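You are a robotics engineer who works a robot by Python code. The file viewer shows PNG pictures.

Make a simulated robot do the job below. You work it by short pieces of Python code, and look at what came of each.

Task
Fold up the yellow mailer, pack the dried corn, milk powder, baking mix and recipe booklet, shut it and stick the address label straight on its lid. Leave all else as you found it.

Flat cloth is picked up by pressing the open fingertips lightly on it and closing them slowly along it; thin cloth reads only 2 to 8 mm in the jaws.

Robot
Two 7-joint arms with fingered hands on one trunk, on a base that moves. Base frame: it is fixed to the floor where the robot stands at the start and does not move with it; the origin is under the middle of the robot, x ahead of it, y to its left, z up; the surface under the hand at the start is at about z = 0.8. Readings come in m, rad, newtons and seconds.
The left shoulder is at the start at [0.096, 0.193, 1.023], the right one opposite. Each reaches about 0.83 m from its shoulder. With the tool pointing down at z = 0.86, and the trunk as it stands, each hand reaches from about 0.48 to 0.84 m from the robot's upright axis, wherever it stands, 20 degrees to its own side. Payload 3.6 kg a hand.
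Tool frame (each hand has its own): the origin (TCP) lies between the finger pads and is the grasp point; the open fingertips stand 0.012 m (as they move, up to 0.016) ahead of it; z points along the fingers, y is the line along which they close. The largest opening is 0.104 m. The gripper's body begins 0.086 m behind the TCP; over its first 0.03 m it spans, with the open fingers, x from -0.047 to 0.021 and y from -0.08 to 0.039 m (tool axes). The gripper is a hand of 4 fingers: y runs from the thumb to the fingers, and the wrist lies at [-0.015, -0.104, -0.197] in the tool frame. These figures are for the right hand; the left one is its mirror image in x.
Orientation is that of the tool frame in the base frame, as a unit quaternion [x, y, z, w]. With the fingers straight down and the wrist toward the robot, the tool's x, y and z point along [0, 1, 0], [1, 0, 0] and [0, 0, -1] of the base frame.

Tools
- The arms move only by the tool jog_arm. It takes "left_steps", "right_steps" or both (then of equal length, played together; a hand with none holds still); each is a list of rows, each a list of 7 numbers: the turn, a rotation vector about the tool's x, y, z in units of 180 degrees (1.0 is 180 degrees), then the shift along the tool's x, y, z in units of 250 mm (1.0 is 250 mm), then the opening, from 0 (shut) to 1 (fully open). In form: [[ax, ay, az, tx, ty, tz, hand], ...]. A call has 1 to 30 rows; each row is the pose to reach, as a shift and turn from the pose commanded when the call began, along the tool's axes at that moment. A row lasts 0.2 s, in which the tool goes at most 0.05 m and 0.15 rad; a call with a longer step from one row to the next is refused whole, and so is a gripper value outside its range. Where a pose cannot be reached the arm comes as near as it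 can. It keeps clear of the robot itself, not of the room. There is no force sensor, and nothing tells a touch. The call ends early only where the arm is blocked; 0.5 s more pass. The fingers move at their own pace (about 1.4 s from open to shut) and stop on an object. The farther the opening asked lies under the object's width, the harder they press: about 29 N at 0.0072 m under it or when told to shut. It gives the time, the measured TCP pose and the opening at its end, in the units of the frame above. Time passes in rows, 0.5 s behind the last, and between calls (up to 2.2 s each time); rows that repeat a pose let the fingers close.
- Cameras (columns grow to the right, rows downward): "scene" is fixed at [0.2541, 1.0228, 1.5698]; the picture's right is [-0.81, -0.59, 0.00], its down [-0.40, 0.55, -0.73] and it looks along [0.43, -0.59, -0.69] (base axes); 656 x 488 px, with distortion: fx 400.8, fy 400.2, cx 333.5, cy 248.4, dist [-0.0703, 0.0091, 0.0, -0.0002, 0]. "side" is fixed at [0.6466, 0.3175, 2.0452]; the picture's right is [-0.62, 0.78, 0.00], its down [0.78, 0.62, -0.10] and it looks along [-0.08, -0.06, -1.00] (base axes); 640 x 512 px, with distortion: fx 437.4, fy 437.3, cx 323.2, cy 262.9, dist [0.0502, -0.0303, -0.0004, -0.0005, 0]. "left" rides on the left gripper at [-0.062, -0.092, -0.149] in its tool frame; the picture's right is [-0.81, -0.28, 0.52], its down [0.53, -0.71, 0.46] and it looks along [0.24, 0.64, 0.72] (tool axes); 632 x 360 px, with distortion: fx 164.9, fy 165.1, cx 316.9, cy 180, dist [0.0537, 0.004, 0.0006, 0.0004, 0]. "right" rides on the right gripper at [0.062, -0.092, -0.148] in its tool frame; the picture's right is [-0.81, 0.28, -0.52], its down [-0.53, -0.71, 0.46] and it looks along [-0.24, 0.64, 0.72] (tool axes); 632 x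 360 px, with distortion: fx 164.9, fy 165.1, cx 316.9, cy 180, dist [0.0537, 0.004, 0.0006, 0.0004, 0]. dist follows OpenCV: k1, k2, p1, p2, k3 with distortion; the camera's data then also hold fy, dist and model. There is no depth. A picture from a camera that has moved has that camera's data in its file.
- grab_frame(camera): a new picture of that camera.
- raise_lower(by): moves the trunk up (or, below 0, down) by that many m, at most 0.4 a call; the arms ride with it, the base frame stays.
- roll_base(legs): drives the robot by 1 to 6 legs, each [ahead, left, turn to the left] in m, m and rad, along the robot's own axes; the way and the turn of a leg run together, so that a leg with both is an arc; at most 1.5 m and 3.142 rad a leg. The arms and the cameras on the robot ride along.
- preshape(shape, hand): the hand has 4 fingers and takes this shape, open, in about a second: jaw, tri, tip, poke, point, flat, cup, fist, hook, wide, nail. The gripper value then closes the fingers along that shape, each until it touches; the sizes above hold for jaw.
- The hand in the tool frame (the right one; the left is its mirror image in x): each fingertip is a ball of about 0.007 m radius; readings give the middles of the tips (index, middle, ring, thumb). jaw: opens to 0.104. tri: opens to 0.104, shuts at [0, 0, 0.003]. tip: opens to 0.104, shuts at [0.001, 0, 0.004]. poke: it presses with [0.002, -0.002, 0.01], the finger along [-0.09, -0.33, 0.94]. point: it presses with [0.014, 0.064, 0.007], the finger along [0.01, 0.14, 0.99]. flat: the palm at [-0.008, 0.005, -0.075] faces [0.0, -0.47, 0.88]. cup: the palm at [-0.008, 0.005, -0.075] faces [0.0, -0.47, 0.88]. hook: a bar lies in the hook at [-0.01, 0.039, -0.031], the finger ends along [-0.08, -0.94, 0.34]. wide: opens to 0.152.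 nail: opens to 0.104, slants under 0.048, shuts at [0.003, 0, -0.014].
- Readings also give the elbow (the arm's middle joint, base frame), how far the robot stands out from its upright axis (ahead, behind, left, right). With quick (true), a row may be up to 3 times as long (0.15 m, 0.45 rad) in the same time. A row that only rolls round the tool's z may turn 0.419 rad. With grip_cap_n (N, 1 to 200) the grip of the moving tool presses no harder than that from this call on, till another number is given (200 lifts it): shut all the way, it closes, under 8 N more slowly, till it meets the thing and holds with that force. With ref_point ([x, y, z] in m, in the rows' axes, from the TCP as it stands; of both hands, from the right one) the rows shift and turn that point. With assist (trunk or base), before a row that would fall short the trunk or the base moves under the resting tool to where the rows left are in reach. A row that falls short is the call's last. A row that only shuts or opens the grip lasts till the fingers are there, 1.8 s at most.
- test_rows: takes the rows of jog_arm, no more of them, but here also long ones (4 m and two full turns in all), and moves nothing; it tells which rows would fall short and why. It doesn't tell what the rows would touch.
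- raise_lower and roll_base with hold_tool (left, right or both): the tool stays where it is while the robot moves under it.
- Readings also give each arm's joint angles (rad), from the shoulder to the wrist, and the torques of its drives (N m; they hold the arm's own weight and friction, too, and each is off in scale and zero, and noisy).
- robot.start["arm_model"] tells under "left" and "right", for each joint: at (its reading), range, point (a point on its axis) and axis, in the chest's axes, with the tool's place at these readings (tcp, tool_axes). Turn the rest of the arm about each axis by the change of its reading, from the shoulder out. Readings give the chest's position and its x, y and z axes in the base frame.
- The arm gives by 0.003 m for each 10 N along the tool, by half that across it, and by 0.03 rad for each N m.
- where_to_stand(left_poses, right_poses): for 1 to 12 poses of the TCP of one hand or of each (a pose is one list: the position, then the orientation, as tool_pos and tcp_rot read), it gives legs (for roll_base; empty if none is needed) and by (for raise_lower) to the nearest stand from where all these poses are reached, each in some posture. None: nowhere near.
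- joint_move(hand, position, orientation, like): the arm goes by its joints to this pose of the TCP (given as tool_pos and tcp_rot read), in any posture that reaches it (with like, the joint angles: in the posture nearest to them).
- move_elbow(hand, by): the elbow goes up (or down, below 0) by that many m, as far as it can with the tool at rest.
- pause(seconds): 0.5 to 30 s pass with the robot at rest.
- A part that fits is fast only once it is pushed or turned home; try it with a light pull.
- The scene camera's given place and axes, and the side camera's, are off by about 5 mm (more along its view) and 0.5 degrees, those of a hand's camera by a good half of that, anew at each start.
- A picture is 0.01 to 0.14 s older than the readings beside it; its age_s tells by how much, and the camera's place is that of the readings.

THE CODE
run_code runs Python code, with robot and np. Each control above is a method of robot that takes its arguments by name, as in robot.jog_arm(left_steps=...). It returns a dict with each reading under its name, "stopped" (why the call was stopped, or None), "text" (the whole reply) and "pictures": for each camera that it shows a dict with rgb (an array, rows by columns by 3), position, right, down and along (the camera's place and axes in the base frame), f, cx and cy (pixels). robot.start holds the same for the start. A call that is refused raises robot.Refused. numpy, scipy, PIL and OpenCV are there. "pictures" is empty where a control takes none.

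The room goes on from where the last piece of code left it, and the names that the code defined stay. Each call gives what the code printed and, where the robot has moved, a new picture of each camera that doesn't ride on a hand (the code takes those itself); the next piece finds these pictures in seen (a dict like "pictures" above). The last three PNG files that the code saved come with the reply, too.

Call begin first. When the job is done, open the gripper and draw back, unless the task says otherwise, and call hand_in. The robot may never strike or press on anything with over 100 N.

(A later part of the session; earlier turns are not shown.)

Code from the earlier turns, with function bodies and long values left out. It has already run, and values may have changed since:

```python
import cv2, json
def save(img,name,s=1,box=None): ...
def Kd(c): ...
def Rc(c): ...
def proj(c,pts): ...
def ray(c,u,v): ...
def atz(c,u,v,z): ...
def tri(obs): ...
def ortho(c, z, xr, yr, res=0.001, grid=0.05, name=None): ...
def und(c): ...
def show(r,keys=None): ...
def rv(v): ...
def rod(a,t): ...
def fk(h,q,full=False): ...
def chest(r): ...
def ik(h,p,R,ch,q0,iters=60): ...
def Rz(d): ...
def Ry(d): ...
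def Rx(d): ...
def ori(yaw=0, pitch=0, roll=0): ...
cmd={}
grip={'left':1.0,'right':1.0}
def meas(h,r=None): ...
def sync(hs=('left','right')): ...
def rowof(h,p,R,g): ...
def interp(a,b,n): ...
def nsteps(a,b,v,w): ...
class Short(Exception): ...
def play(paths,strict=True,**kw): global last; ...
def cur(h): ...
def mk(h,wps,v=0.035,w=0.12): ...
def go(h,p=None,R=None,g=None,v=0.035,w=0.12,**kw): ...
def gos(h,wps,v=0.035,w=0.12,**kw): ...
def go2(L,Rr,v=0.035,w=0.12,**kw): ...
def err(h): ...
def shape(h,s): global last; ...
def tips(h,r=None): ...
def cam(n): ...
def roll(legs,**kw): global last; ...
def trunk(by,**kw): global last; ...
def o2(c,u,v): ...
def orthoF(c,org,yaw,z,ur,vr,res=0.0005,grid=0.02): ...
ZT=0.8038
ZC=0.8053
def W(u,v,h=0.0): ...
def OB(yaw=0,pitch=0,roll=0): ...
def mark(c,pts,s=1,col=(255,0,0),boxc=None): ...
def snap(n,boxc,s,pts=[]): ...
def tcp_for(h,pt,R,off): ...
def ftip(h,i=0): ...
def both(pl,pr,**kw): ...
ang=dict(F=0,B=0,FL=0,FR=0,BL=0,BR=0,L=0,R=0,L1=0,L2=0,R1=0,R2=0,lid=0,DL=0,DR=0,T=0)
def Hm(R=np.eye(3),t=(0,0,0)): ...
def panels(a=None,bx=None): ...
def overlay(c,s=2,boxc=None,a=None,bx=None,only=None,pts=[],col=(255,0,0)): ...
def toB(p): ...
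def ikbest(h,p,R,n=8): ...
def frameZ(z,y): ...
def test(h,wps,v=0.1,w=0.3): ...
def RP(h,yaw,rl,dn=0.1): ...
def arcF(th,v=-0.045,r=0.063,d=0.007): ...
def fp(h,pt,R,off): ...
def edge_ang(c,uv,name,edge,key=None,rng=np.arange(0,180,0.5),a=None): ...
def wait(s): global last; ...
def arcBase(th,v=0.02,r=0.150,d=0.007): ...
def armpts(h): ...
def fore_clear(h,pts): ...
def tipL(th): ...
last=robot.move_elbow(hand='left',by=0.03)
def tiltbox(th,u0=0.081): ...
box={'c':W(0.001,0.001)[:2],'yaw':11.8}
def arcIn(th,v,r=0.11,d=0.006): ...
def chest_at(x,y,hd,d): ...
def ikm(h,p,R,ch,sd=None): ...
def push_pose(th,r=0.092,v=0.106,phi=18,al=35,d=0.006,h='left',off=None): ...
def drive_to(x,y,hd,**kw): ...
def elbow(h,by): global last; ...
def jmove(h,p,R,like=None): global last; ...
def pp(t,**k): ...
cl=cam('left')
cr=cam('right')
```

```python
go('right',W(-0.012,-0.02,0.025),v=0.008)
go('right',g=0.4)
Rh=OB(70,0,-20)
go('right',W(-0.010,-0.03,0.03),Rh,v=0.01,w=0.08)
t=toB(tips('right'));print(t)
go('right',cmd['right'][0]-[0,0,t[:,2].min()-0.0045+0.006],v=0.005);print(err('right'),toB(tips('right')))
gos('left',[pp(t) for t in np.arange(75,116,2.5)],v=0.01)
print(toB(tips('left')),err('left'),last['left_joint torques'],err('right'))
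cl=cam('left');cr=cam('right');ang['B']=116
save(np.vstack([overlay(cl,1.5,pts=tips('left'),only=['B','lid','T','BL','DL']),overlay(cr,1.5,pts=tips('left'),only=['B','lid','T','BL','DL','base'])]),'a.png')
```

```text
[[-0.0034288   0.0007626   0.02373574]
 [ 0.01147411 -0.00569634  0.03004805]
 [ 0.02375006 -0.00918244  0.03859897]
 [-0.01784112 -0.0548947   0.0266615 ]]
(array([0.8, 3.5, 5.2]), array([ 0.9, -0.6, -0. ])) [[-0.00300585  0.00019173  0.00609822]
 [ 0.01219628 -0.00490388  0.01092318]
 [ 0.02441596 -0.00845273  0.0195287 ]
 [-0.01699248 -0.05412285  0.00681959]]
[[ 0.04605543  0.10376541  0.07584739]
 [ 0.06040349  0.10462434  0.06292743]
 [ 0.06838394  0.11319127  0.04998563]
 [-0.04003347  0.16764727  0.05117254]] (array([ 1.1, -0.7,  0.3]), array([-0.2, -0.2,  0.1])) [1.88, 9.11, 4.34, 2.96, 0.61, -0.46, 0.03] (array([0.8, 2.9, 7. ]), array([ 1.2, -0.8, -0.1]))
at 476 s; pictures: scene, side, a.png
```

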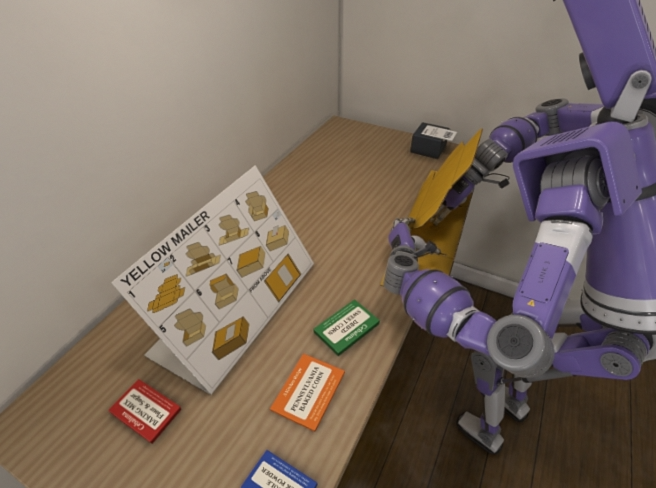

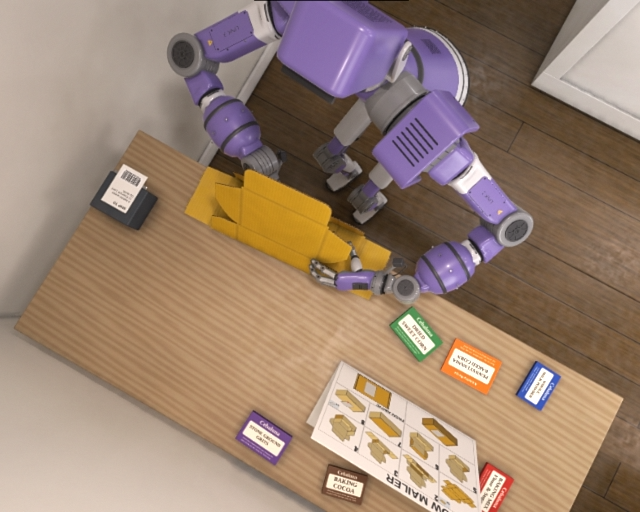

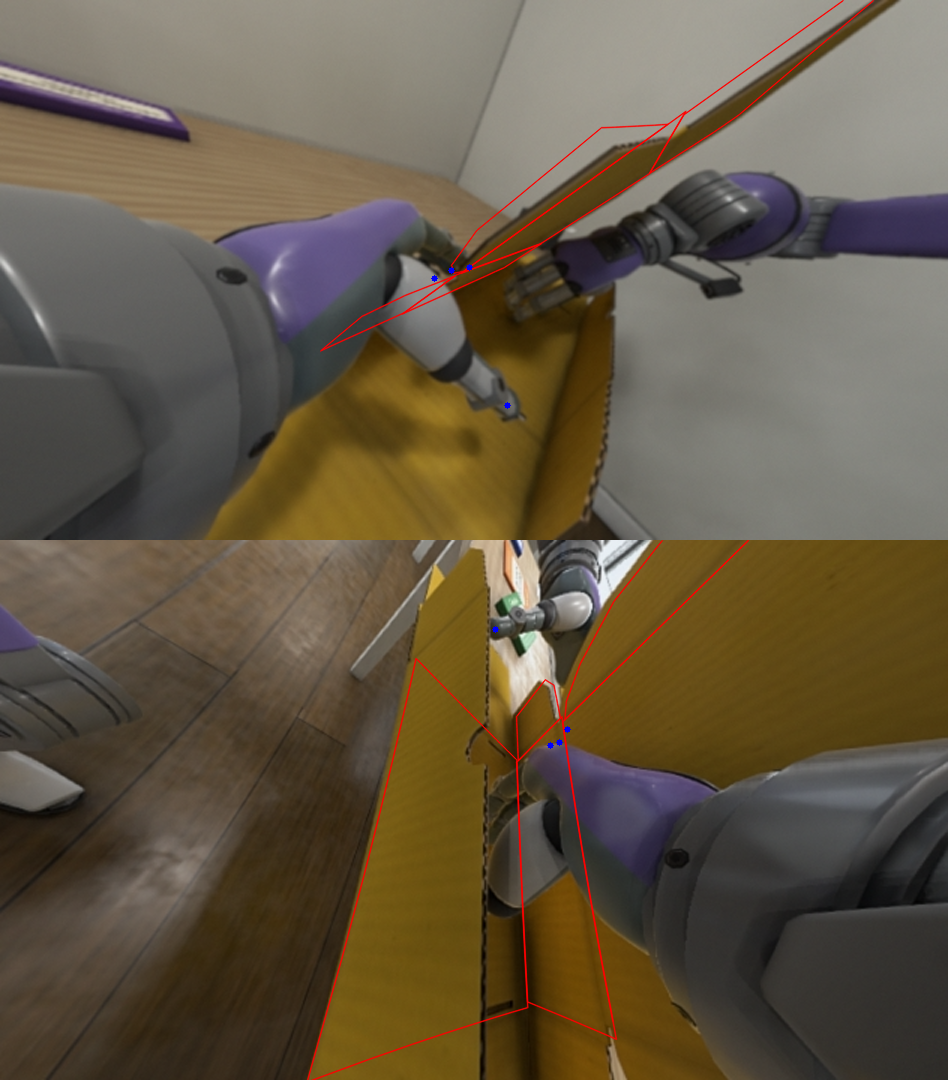

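```python
wait(20)
gos('left',[pp(t) for t in np.arange(112,74,-3)],v=0.01)
wait(5)
cl=cam('left');cr=cam('right');ang['B']=90
save(np.vstack([overlay(cl,1.5,pts=tips('left'),only=['B','lid','T','BL','DL']),overlay(cr,1.5,pts=tips('left'),only=['B','lid','T','BL','BR','DL','base','F'])]),'a.png')
```

```text
at 506 s; pictures: scene, side, a.png
```

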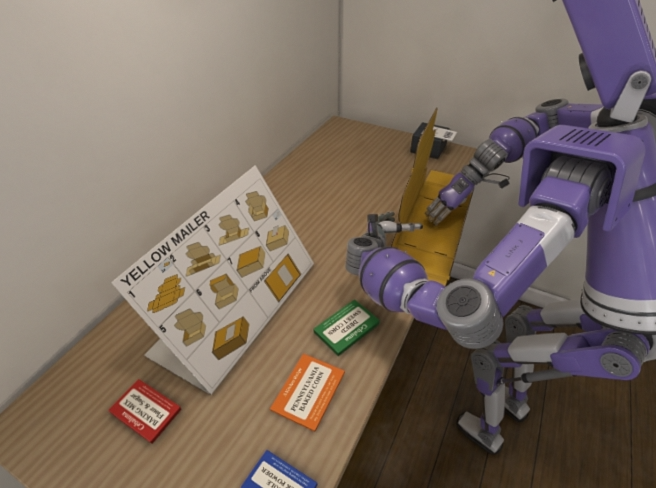

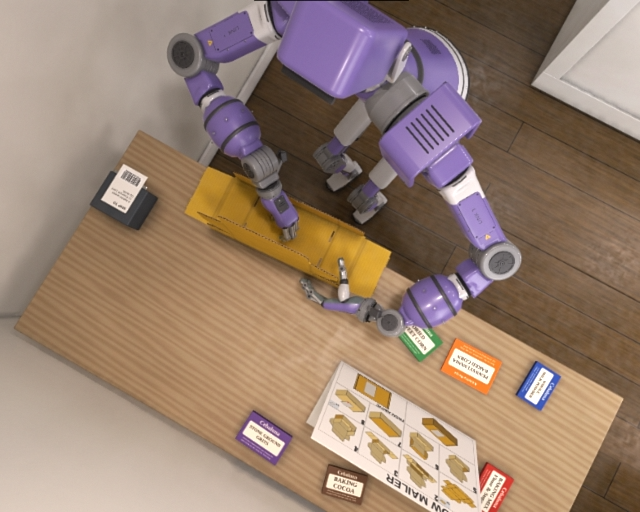

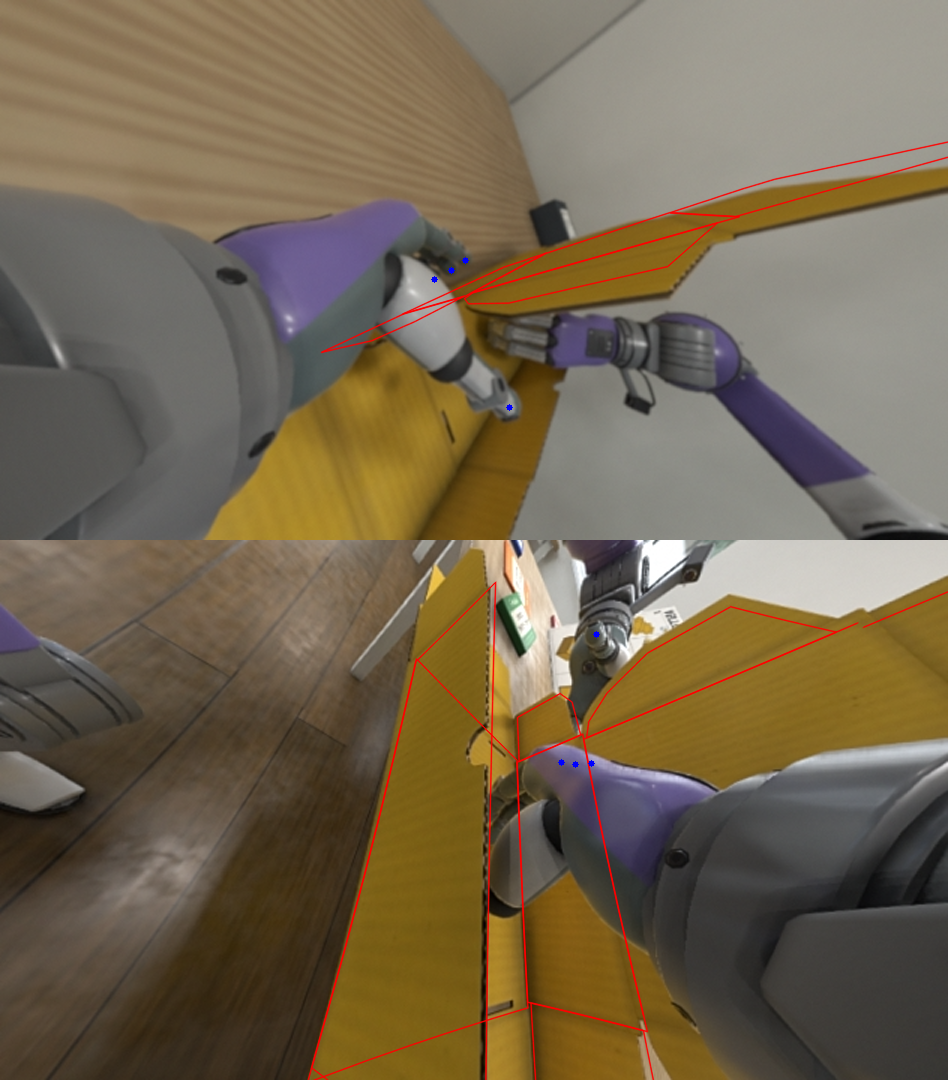

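```python
ang['B']=93;ang['F']=89
p0,R0_=cmd['left']
gos('left',[push_pose(78,r=0.095,v=0.17,d=0.006),push_pose(78,r=0.115,v=0.245,d=0.006)],v=0.015)
go('left',cmd['left'][0]+[0,0,0.04])
shape('left','poke');oL=ftip('left')
def ear_pt(which,phi,rho=0.062,hh=0.048,d=0.006):
    su=1 if which[0]=='B' else -1;sv=1 if which[1]=='L' else -1;t=np.radians(phi)
    return W(su*(0.081-rho*np.sin(t)+d*np.cos(t)),sv*(0.122+rho*np.cos(t)+d*np.sin(t)),hh)
def ear_R(which,phi):
    sv=1 if which[1]=='L' else -1
    yw=np.interp(phi,[0,40,120],[100,88,70]) if which[0]=='B' else np.interp(phi,[0,120],[60,70])
    return OB(-sv*yw,55 if which[0]=='B' else 40)
def ear_wp(h,which,phi,off,**k): return fp(h,ear_pt(which,phi,**k),ear_R(which,phi),off)
wl=[fp('left',W(0.10,0.24,0.09),ear_R('BL',0),oL),fp('left',W(0.10,0.23,0.048),ear_R('BL',0),oL),ear_wp('left','BL',-10,oL)]+[ear_wp('left','BL',t,oL) for t in range(0,121,10)]
test('left',wl)
```

```text
22 every row is in reach
left fingertips at the last pose, as now bent (base frame): [[0.55, 0.208, 0.854], [0.536, 0.251, 0.873], [0.545, 0.266, 0.875], [0.521, 0.235, 0.874]]
at 513 s; pictures: scene, side
```

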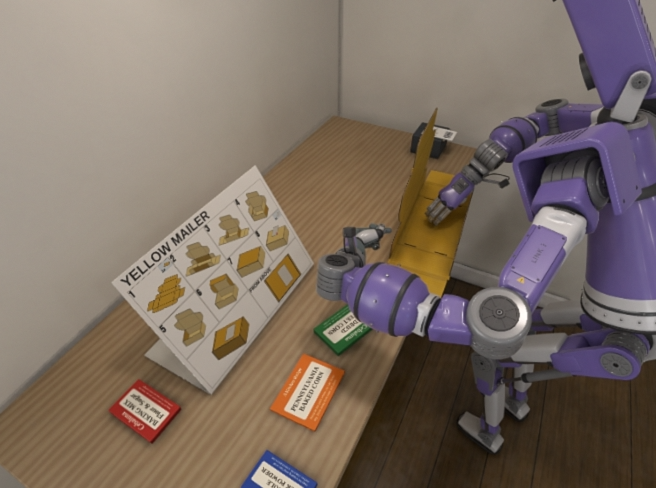

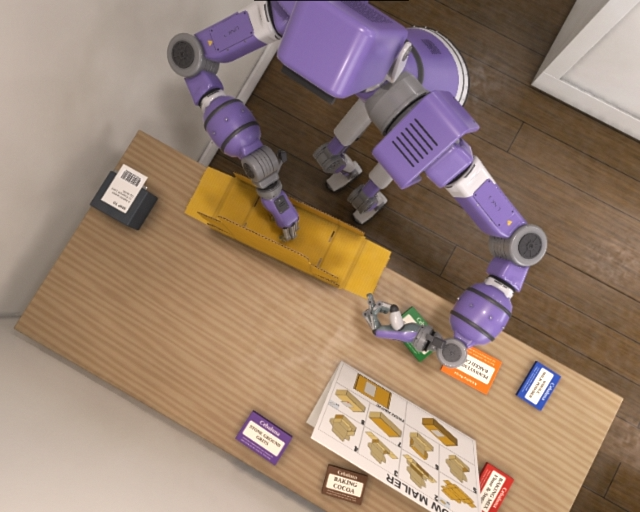

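```python
def hand_sph(h,ft=None,shp=None):
    s=1 if h=='right' else -1
    ft=np.array(last[h+'_fingertips'] if ft is None else ft)*[s,1,1]
    L=[]
    kn=[np.array([x,0.022,-0.088]) for x in (0.008,-0.011,-0.031)]
    for k in kn: L.append((k,0.015,'knuckle'))
    for x in (0.002,-0.025): L.append(((x,-0.005,-0.108),0.021,'hand'))
    L+=[((-0.012,-0.035,-0.128),0.031,'hand'),((-0.015,-0.0715,-0.153),0.033,'wrist'),((-0.015,-0.104,-0.197),0.048,'wrist'),((0.066,-0.103,-0.16),0.022,'cam')]
    for i in range(3):
        a=kn[i];b=ft[i];d=b-a;dl=np.linalg.norm(d);Lf=0.1
        nrm=np.array([0,d[2],-d[1]]);nrm/=np.linalg.norm(nrm)
        hgt=0.5*np.sqrt(max(Lf**2-dl**2,0))*0.85
        m=a+0.5*d+nrm*hgt
        for t in (0.35,0.7,1.0): L.append((a+(m-a)*t,0.009,'f%d'%i))
        for t in (0.33,0.66): L.append((m+(b-m)*t,0.008,'f%d'%i))
        L.append((b,0.006,'tip%d'%i))
    a=np.array([0.006,-0.028,-0.098]);b=ft[3];m=np.array([0.004+0.3*b[0],min(-0.036,0.55*b[1]-0.022),-0.05])
    L.append((a,0.02,'thenar'));L.append(((a+m)/2,0.017,'thenar'));L.append((m,0.012,'thumb'))
    for t in (0.35,0.7): L.append((m+(b-m)*t,0.009,'thumb'))
    L.append((b,0.0065,'tip3'))
    return np.array([np.array(p,float)*[s,1,1] for p,r,n in L]),np.array([r for p,r,n in L]),[n for p,r,n in L]
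def draw_hand(im,c,h,s,boxc=None,pose=None):
    C,r,n=hand_sph(h);p,R=pose or meas(h);Wc=p+C@R.T;off=np.array(boxc[:2]) if boxc else np.zeros(2)
    for w_,rr in zip(Wc,r):
        uv=proj(c,w_)[0];e=proj(c,w_+rr*c['right'])[0];q=(uv-off+0.5)*s-0.5
        if abs(uv[0])<900: cv2.circle(im,(int(q[0]),int(q[1])),int(np.linalg.norm(e-uv)*s),(0,255,0),1,cv2.LINE_AA)
    return im
def poly_dist(pts,M,Pn):
    Mi=np.linalg.inv(M);q=pts@Mi[:3,:3].T+Mi[:3,3];pl=(Pn@Mi[:3,:3].T+Mi[:3,3])[:,:2]
    d2=np.full(len(q),1e9);sg=[]
    for i in range(len(pl)):
        a=pl[i];b=pl[(i+1)%len(pl)];e=b-a;t=np.clip((q[:,:2]-a)@e/(e@e),0,1)
        d2=np.minimum(d2,np.linalg.norm(q[:,:2]-a-t[:,None]*e,axis=1));sg.append(e[0]*(q[:,1]-a[1])-e[1]*(q[:,0]-a[0]))
    sg=np.array(sg);inside=(sg>=0).all(0)|(sg<=0).all(0);d2[inside]=0
    return np.hypot(d2,q[:,2])
def clear(h,p,R,a=None,ft=None,thr=0.008,other=True,skip=(),bx=None):
    C,r,n=hand_sph(h,ft);Wc=np.array(p)+C@R.T;out=[]
    for name,(M,Pn) in panels(a,bx).items():
        if name in skip: continue
        d=poly_dist(Wc,M,Pn)-r;i=int(np.argmin(d))
        if d[i]<thr: out.append('%s-%s %.0f'%(name,n[i],d[i]*1000))
    ue=(Wc[:,:2]-[0.4947,0.1044])@np.array([np.cos(np.radians(8.5)),np.sin(np.radians(8.5))])
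    dz=Wc[:,2]-ZT;dz2=np.where(dz>0,dz,np.where(dz<-0.09,dz+0.09,0));d=np.hypot(np.minimum(ue,0),dz2)-r;i=int(np.argmin(d))
    if d[i]<thr: out.append('table-%s %.0f'%(n[i],d[i]*1000))
    if other is not False:
        o='left' if h=='right' else 'right';C2,r2,n2=hand_sph(o);p2,R2=cmd[o] if other is True else other;W2=p2+C2@R2.T
        D=np.linalg.norm(Wc[:,None]-W2[None],axis=2)-r[:,None]-r2[None];i,j=np.unravel_index(np.argmin(D),D.shape)
        if D[i,j]<thr+0.01: out.append('other %s-%s %.0f'%(n[i],n2[j],D[i,j]*1000))
    return out
def ear_R(which,phi):
    sv=1 if which[1]=='L' else -1
    if which[0]=='B': return OB(-sv*np.interp(phi,[0,40,120],[95,88,80]),42,sv*np.interp(phi,[0,45],[0,20]))
    return OB(-sv*np.interp(phi,[0,120],[60,70]),30)
for t in range(-10,121,13): print(t,clear('left',*ear_wp('left','BL',t,oL),a={'BL':max(t,0)}))
gos('left',[fp('left',W(0.10,0.25,0.09),ear_R('BL',0),oL),fp('left',W(0.10,0.23,0.048),ear_R('BL',0),oL)],v=0.02)
cl=cam('left');cr=cam('right');Sc=cam('scene')
bb=(330,120,520,300)
save(np.vstack([draw_hand(overlay(cl,1.5,only=[]),cl,'right',1.5),draw_hand(overlay(cr,1.5,only=[]),cr,'left',1.5)]),'a.png')
save(draw_hand(draw_hand(overlay(Sc,4,bb,only=[]),Sc,'left',4,bb),Sc,'right',4,bb),'b.png')
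```

```text
-10 []
3 ['BL-f0 1']
16 ['BL-f0 -0']
29 ['BL-f0 -1']
42 ['BL-f0 -1']
55 ['BL-f0 -0']
68 ['BL-f0 1']
81 ['BL-tip0 0']
94 ['BL-tip0 -0']
107 ['BL-tip0 -1']
120 ['BL-tip0 -1']
at 517 s; pictures: scene, side, a.png, b.png
```

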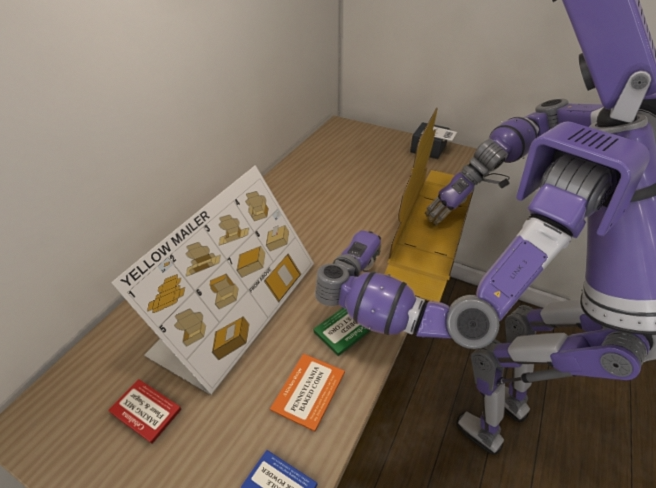

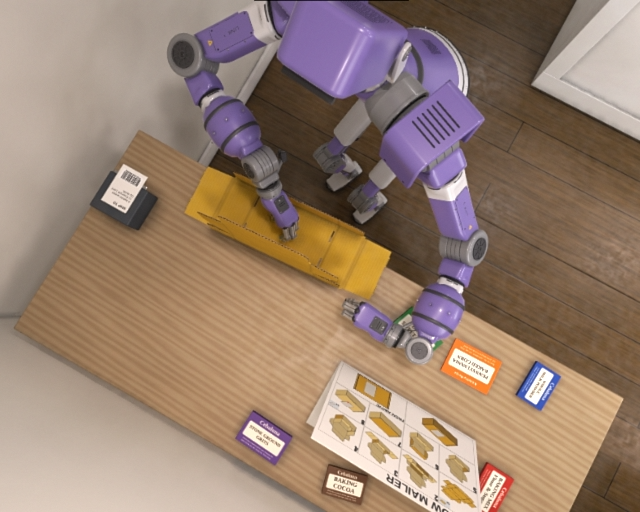

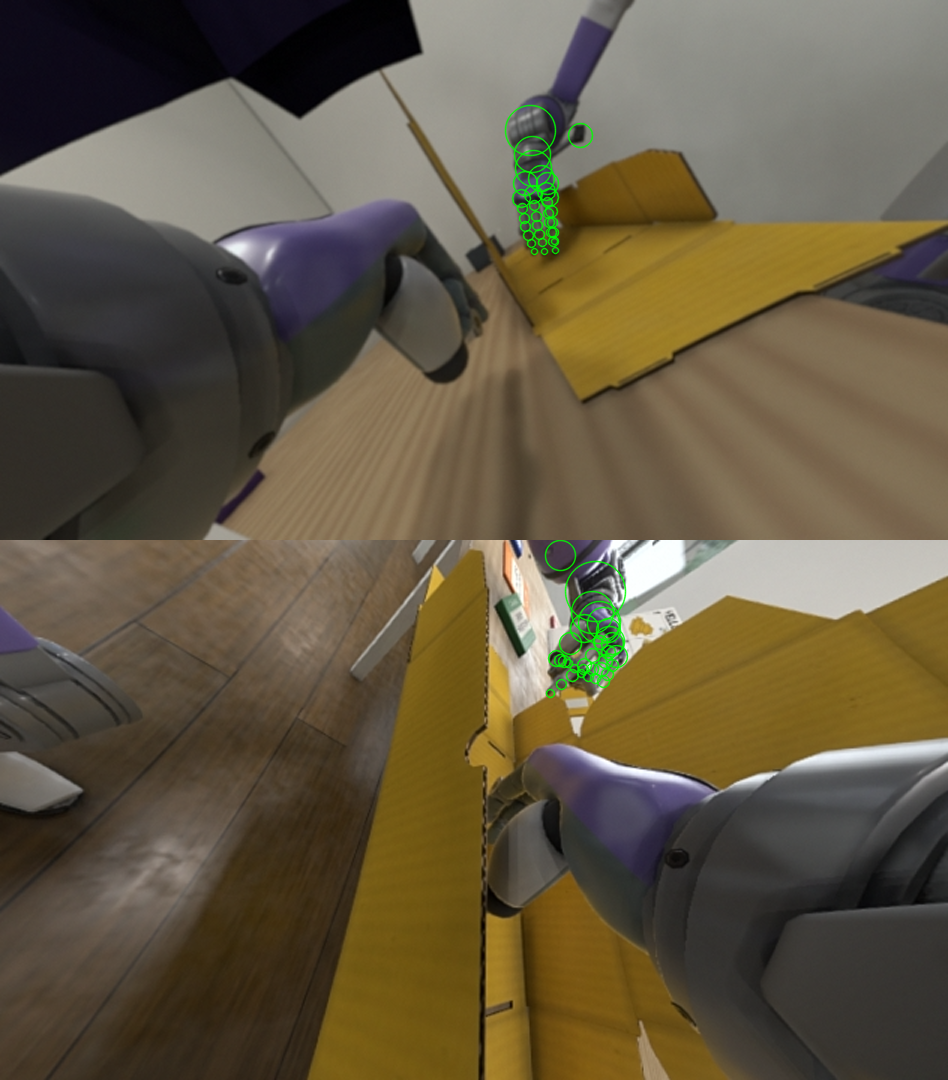

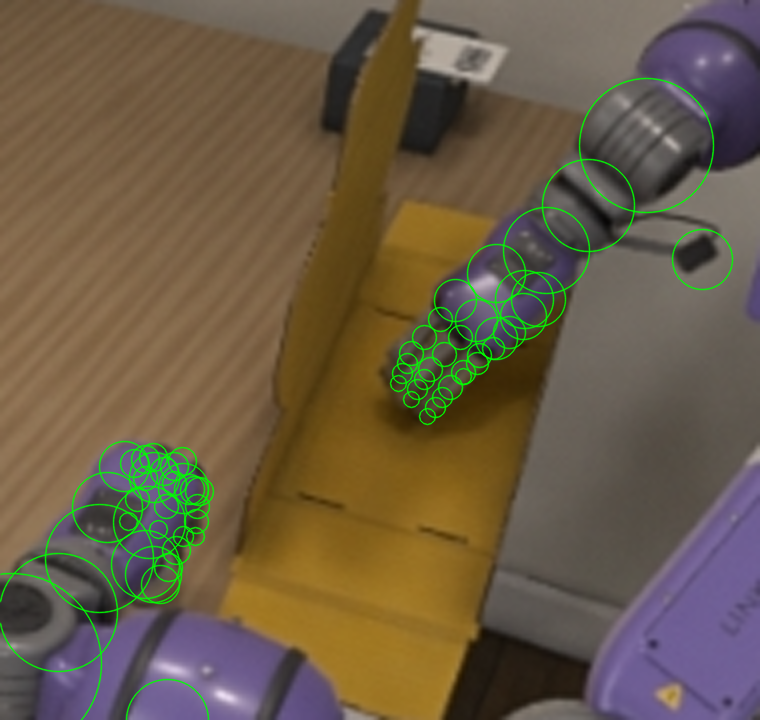

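```python
gos('left',[ear_wp('left','BL',t,oL) for t in range(-10,121,5)],v=0.012,w=0.08)
print(err('left'),err('right'))
c1=cam('left');wait(20)
gos('left',[ear_wp('left','BL',t,oL) for t in range(115,64,-10)],v=0.012,w=0.08)
c2=cam('left');Tc=cam('side')
save(np.vstack([overlay(c1,1.5,a={'BL':120},only=['BL','B','base']),overlay(c2,1.5,a={'BL':95},only=['BL','B','base'])]),'a.png')
```

```text
(array([-0.3,  1.6,  1.8]), array([-0.5, -0.2, -0. ])) (array([1.1, 3.4, 6.9]), array([ 1.3, -0.8, -0.1]))
at 546 s; pictures: scene, side, a.png
```

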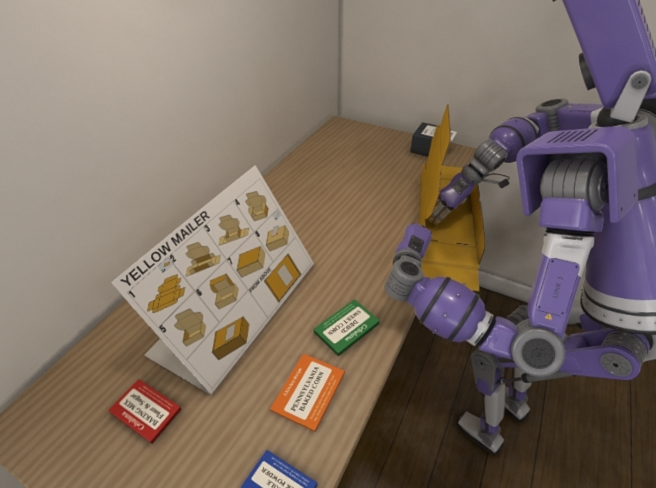

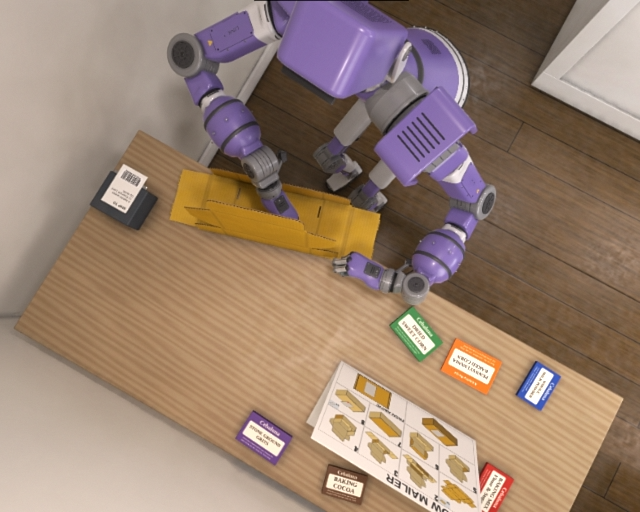

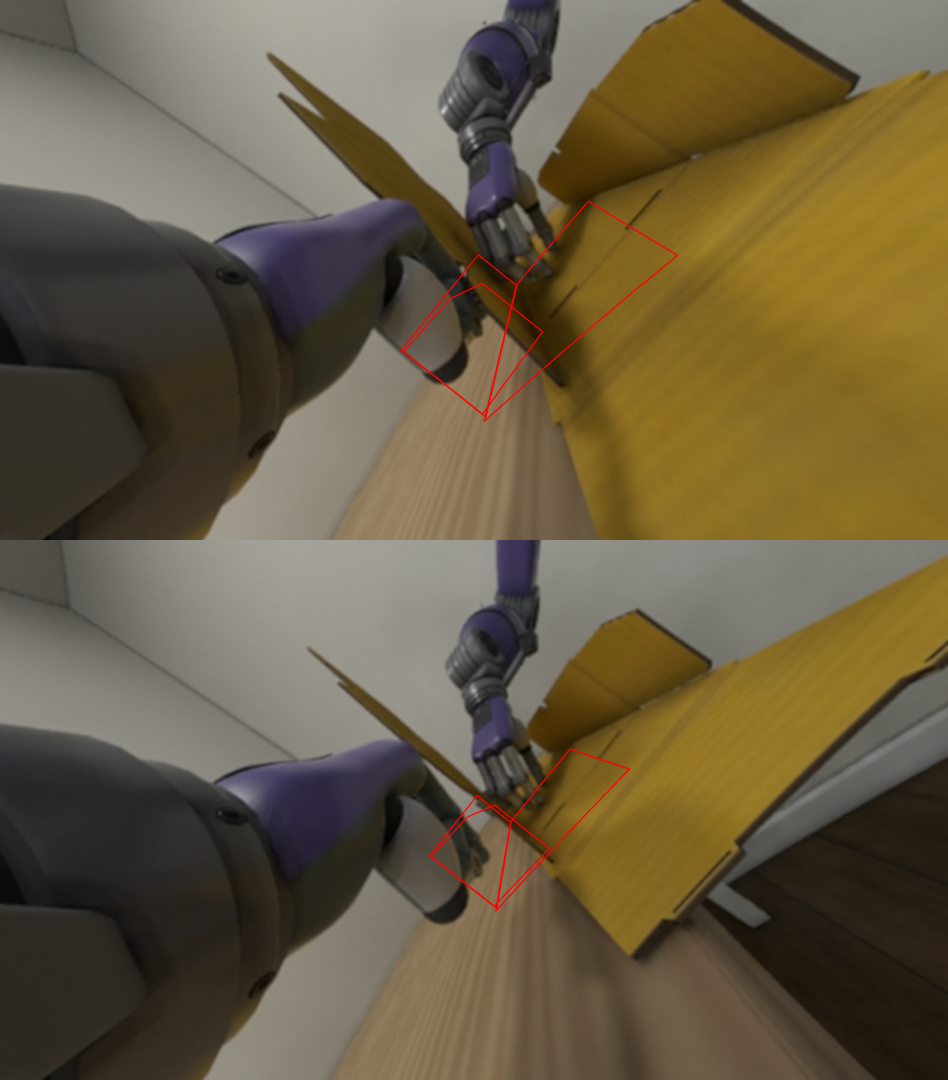

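```python
Tc=cam('side');Sc=cam('scene');cr=cam('right')
save(np.hstack([overlay(Tc,5,(160,150,400,290),only=[])]),'a.png')
save(np.hstack([orthoF(Tc,box['c'],box['yaw'],ZC,(-0.2,0.22),(-0.34,0.34),0.0006,0.05)]),'b.png')
save(np.hstack([overlay(Sc,4,(380,90,520,310),only=[]),cv2.resize(cr['rgb'][:,180:440],(636,880))]),'c.png')
print(toB(tips('right')))
```

```text
[[-0.00373227  0.00050135  0.00619754]
 [ 0.01186491 -0.00560847  0.0127989 ]
 [ 0.02436728 -0.01066994  0.0221248 ]
 [-0.01715942 -0.05489547  0.00835941]]
at 546 s; pictures: a.png, b.png, c.png
```

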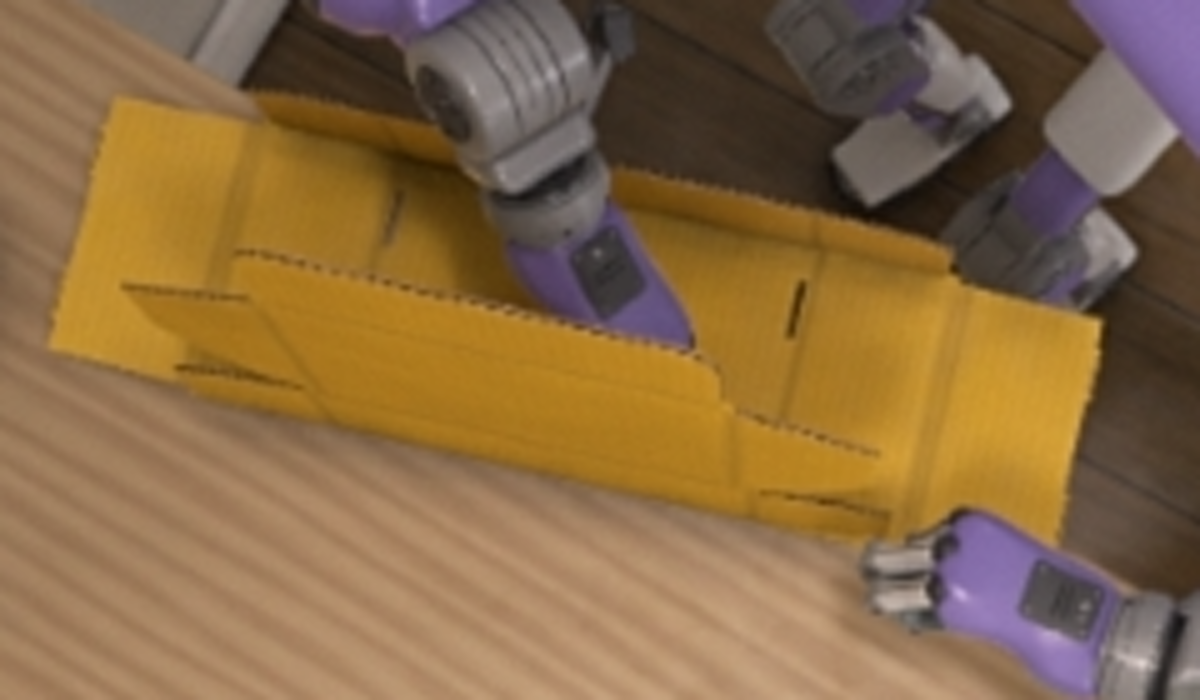

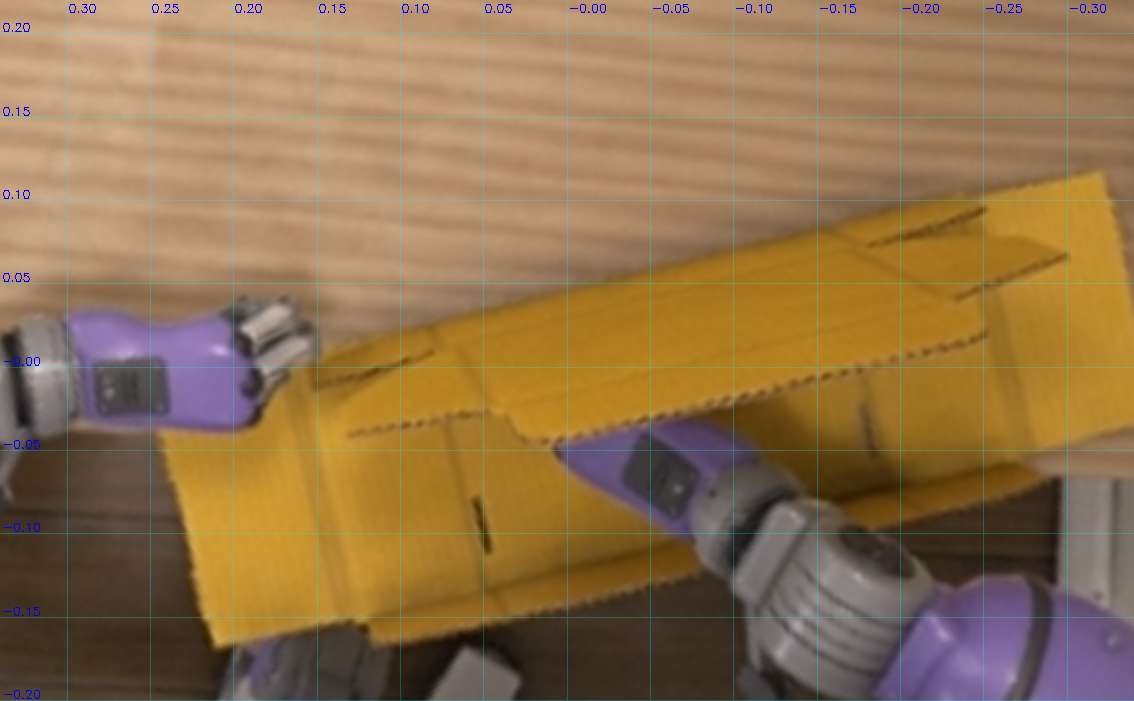

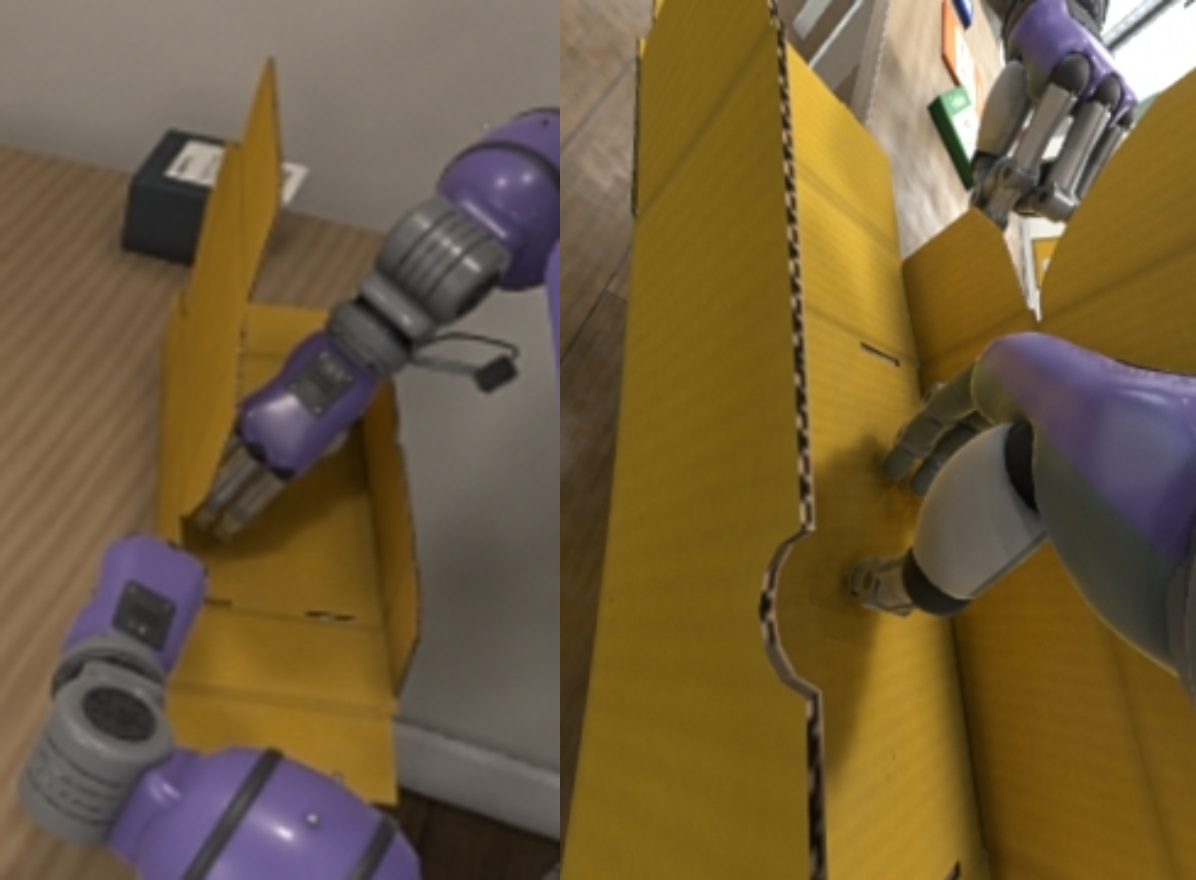

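```python
boxA=dict(box)
box={'c':W(-0.024,-0.056)[:2],'yaw':box['yaw']+13.9}
go('left',cmd['left'][0]+Rz(12)@[0.01,0.10,0.08],v=0.02)
go('right',cmd['right'][0]+[0,0,0.012],v=0.004)
print(toB(cmd['right'][0]))
go('right',cmd['right'][0]+Rz(box['yaw'])@[-0.012,0,0.02],v=0.01)
go('right',cmd['right'][0]+[0,0,0.085],v=0.02)
Rg=OB(0,0)
wr=[(W(-0.081,0.03,0.125),Rg),(W(-0.081,0.03,0.05),Rg)]
test('right',wr)
cl=cam('left');cr=cam('right')
save(np.vstack([overlay(cl,1.5),overlay(cr,1.5)]),'a.png')
```

```text
[0.01983596 0.02187544 0.01676426]
5 right hand would fall short: row 3, 4, 5 (row 3: joint 4 at its end (1 is at the shoulder); short by 0.005 m and 0.035 rad; another posture of the arm reaches the last pose; with assist the robot looks for a place from which the rows are in reach)
right fingertips at the last pose, as now bent (base frame): [[0.471, 0.06, 0.851], [0.479, 0.045, 0.851], [0.486, 0.03, 0.855], [0.422, 0.03, 0.852]]
at 551 s; pictures: scene, side, a.png
```

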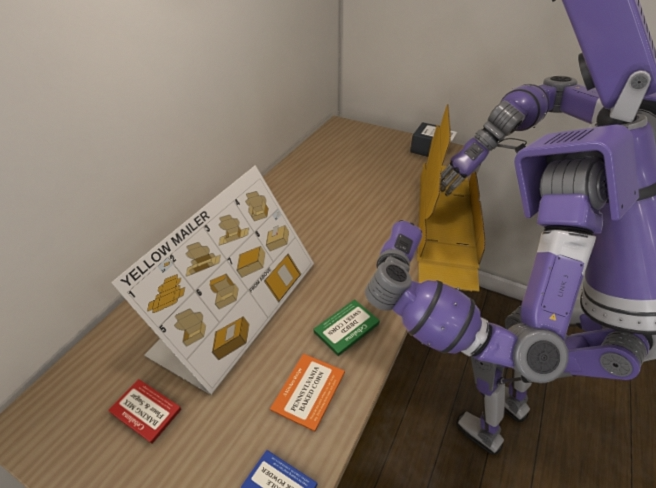

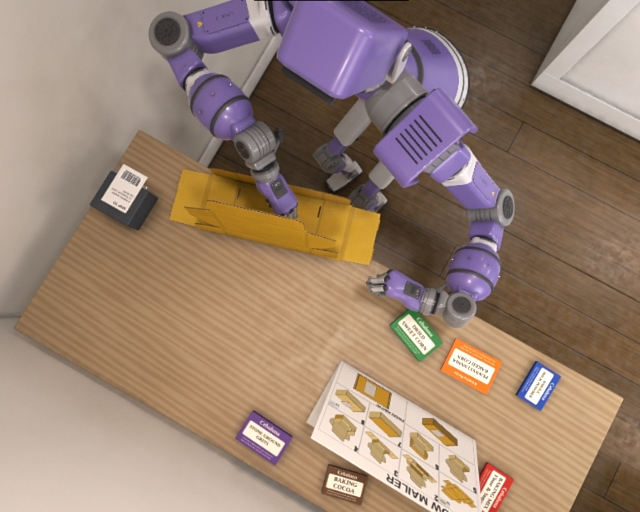

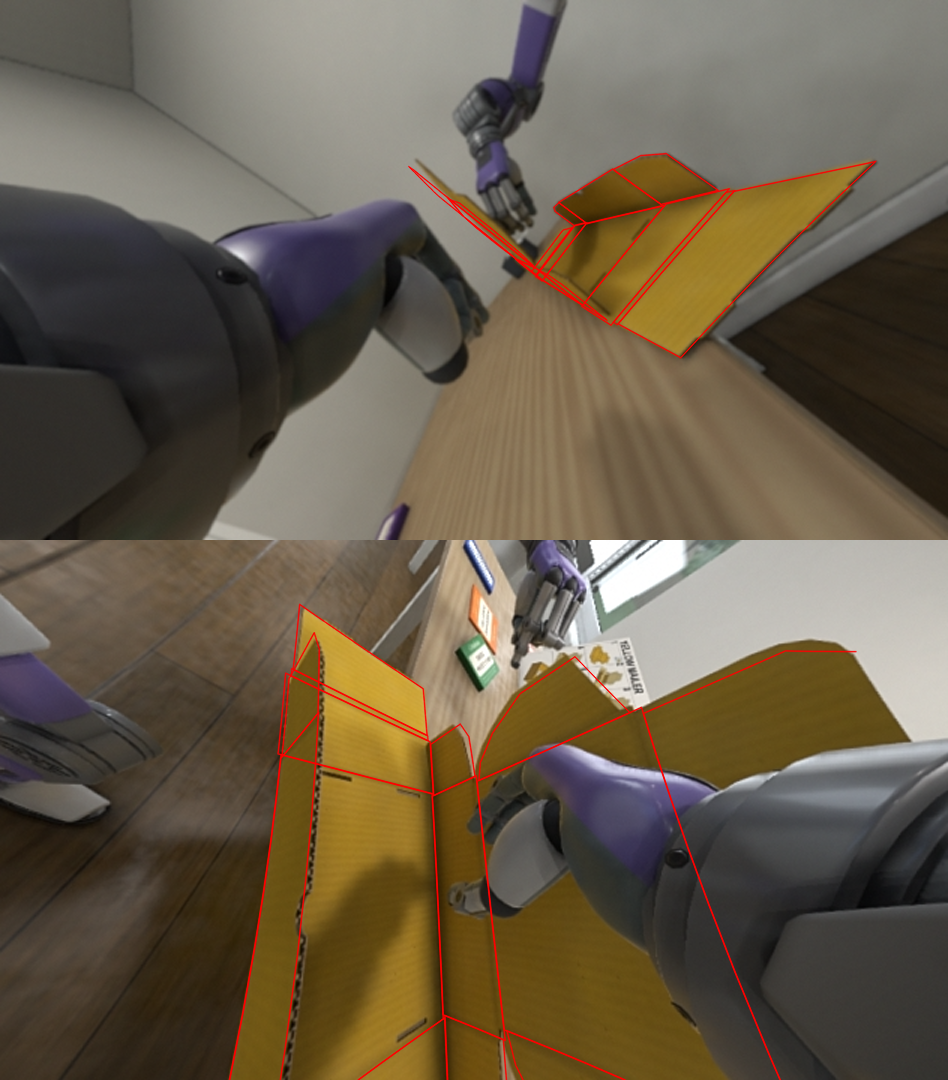

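```python
ang['B']=94
go('left',cmd['left'][0]+Rz(12)@[-0.08,0.0,0.05],OB(-60,10))
drive_to(0.075,0.026,8.5,hold_tool='both');show(last)
wr=[(W(-0.03,0.03,0.135),OB(20,0)),(W(-0.081,0.03,0.125),Rg),(W(-0.081,0.03,0.05),Rg)]
test('right',wr)
```

```text
base [0.0735, 0.0174, 0.157] None
left [0.4738 0.3623 0.9689] [0.914 0.364 0.091 0.152] w 0.0001 q [-0.06  1.46  0.5   2.04  2.12 -0.73 -0.88] elb [0.08 0.53 1.13]
right [0.5303 0.0758 0.9271] [ 0.07   0.982 -0.01   0.177] w 0.0429 q [ 1.89  0.76 -1.52  2.22  0.95 -1.01  0.19] elb [ 0.44 -0.31  1.11]
chest [0.1269, 0.0303, 1.1685] 28.8 trav [-0.393, 0.143] base [0.0735, 0.0174, 0.157] stop None
6 right hand would fall short: row 5 (row 5: joint 4 at its end (1 is at the shoulder); short by 0.008 m and 0.052 rad; another posture of the arm reaches the last pose; with assist the robot looks for a place from which the rows are in reach)
right fingertips at the last pose, as now bent (base frame): [[0.471, 0.058, 0.852], [0.479, 0.043, 0.852], [0.486, 0.028, 0.856], [0.423, 0.028, 0.853]]
at 559 s; pictures: scene, side
```

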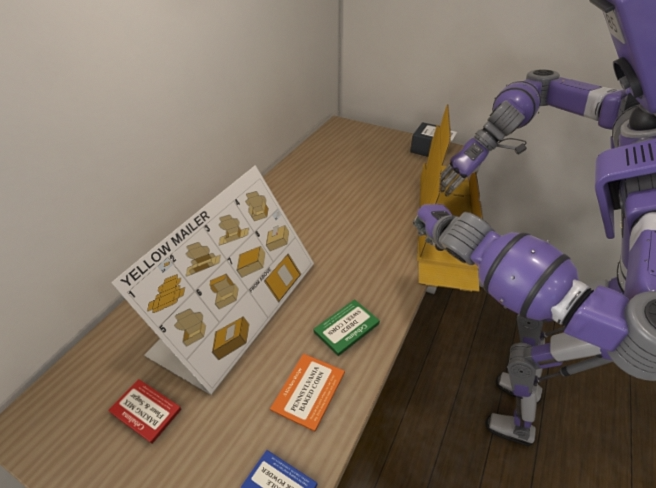

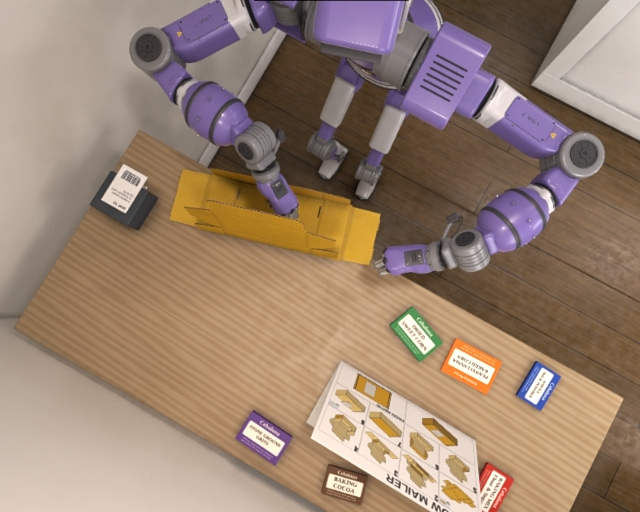

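```python
trunk(0.055,hold_tool='both')
go('right',W(-0.03,0.03,0.135),OB(20,0))
shape('right','tri');go('right',g=0.35)
gos('right',wr[1:2]);print(last['right_joint angles'])
go('right',W(-0.082,0.03,0.05),Rg,v=0.015)
go('right',g=0.0,grip_cap_n=12);print(last['right_width'],toB(tips('right')))
def carry_box(h,c1,y1,lift=0.0,n=20):
    global box
    p,R=cmd[h];pl=toB(p);Rl=Rz(-box['yaw'])@R;c0=box['c'].copy();y0=box['yaw'];path=[]
    for t in np.linspace(0,1,n+1)[1:]:
        box={'c':c0+(np.array(c1)-c0)*t,'yaw':y0+(y1-y0)*t};path.append((W(*pl)+[0,0,lift*min(1,4*t,4*(1-t))],Rz(box['yaw'])@Rl,grip[h]))
    play({h:path})
go('left',cmd['left'][0]+[-0.02,0.06,0.03])
carry_box('right',(0.546,0.09),8.5)
go('right',g=0.35,grip_cap_n=200);go('right',g=0.35)
go('right',W(-0.07,0.03,0.13),v=0.02)
cl=cam('left');cr=cam('right')
save(np.vstack([overlay(cl,1.5),overlay(cr,1.5)]),'a.png')
```

```text
trunk [-0.448, 0.088] None
[1.497, 0.707, -1.47, 2.445, 0.531, -1.58, 1.356]
0.0001 [[-0.07612493  0.04064206  0.04676246]
 [-0.07509671  0.02163885  0.04719928]
 [-0.08894207  0.00612746  0.11067962]
 [-0.08906155  0.03069295  0.04732741]]
at 579 s; pictures: scene, side, a.png
```

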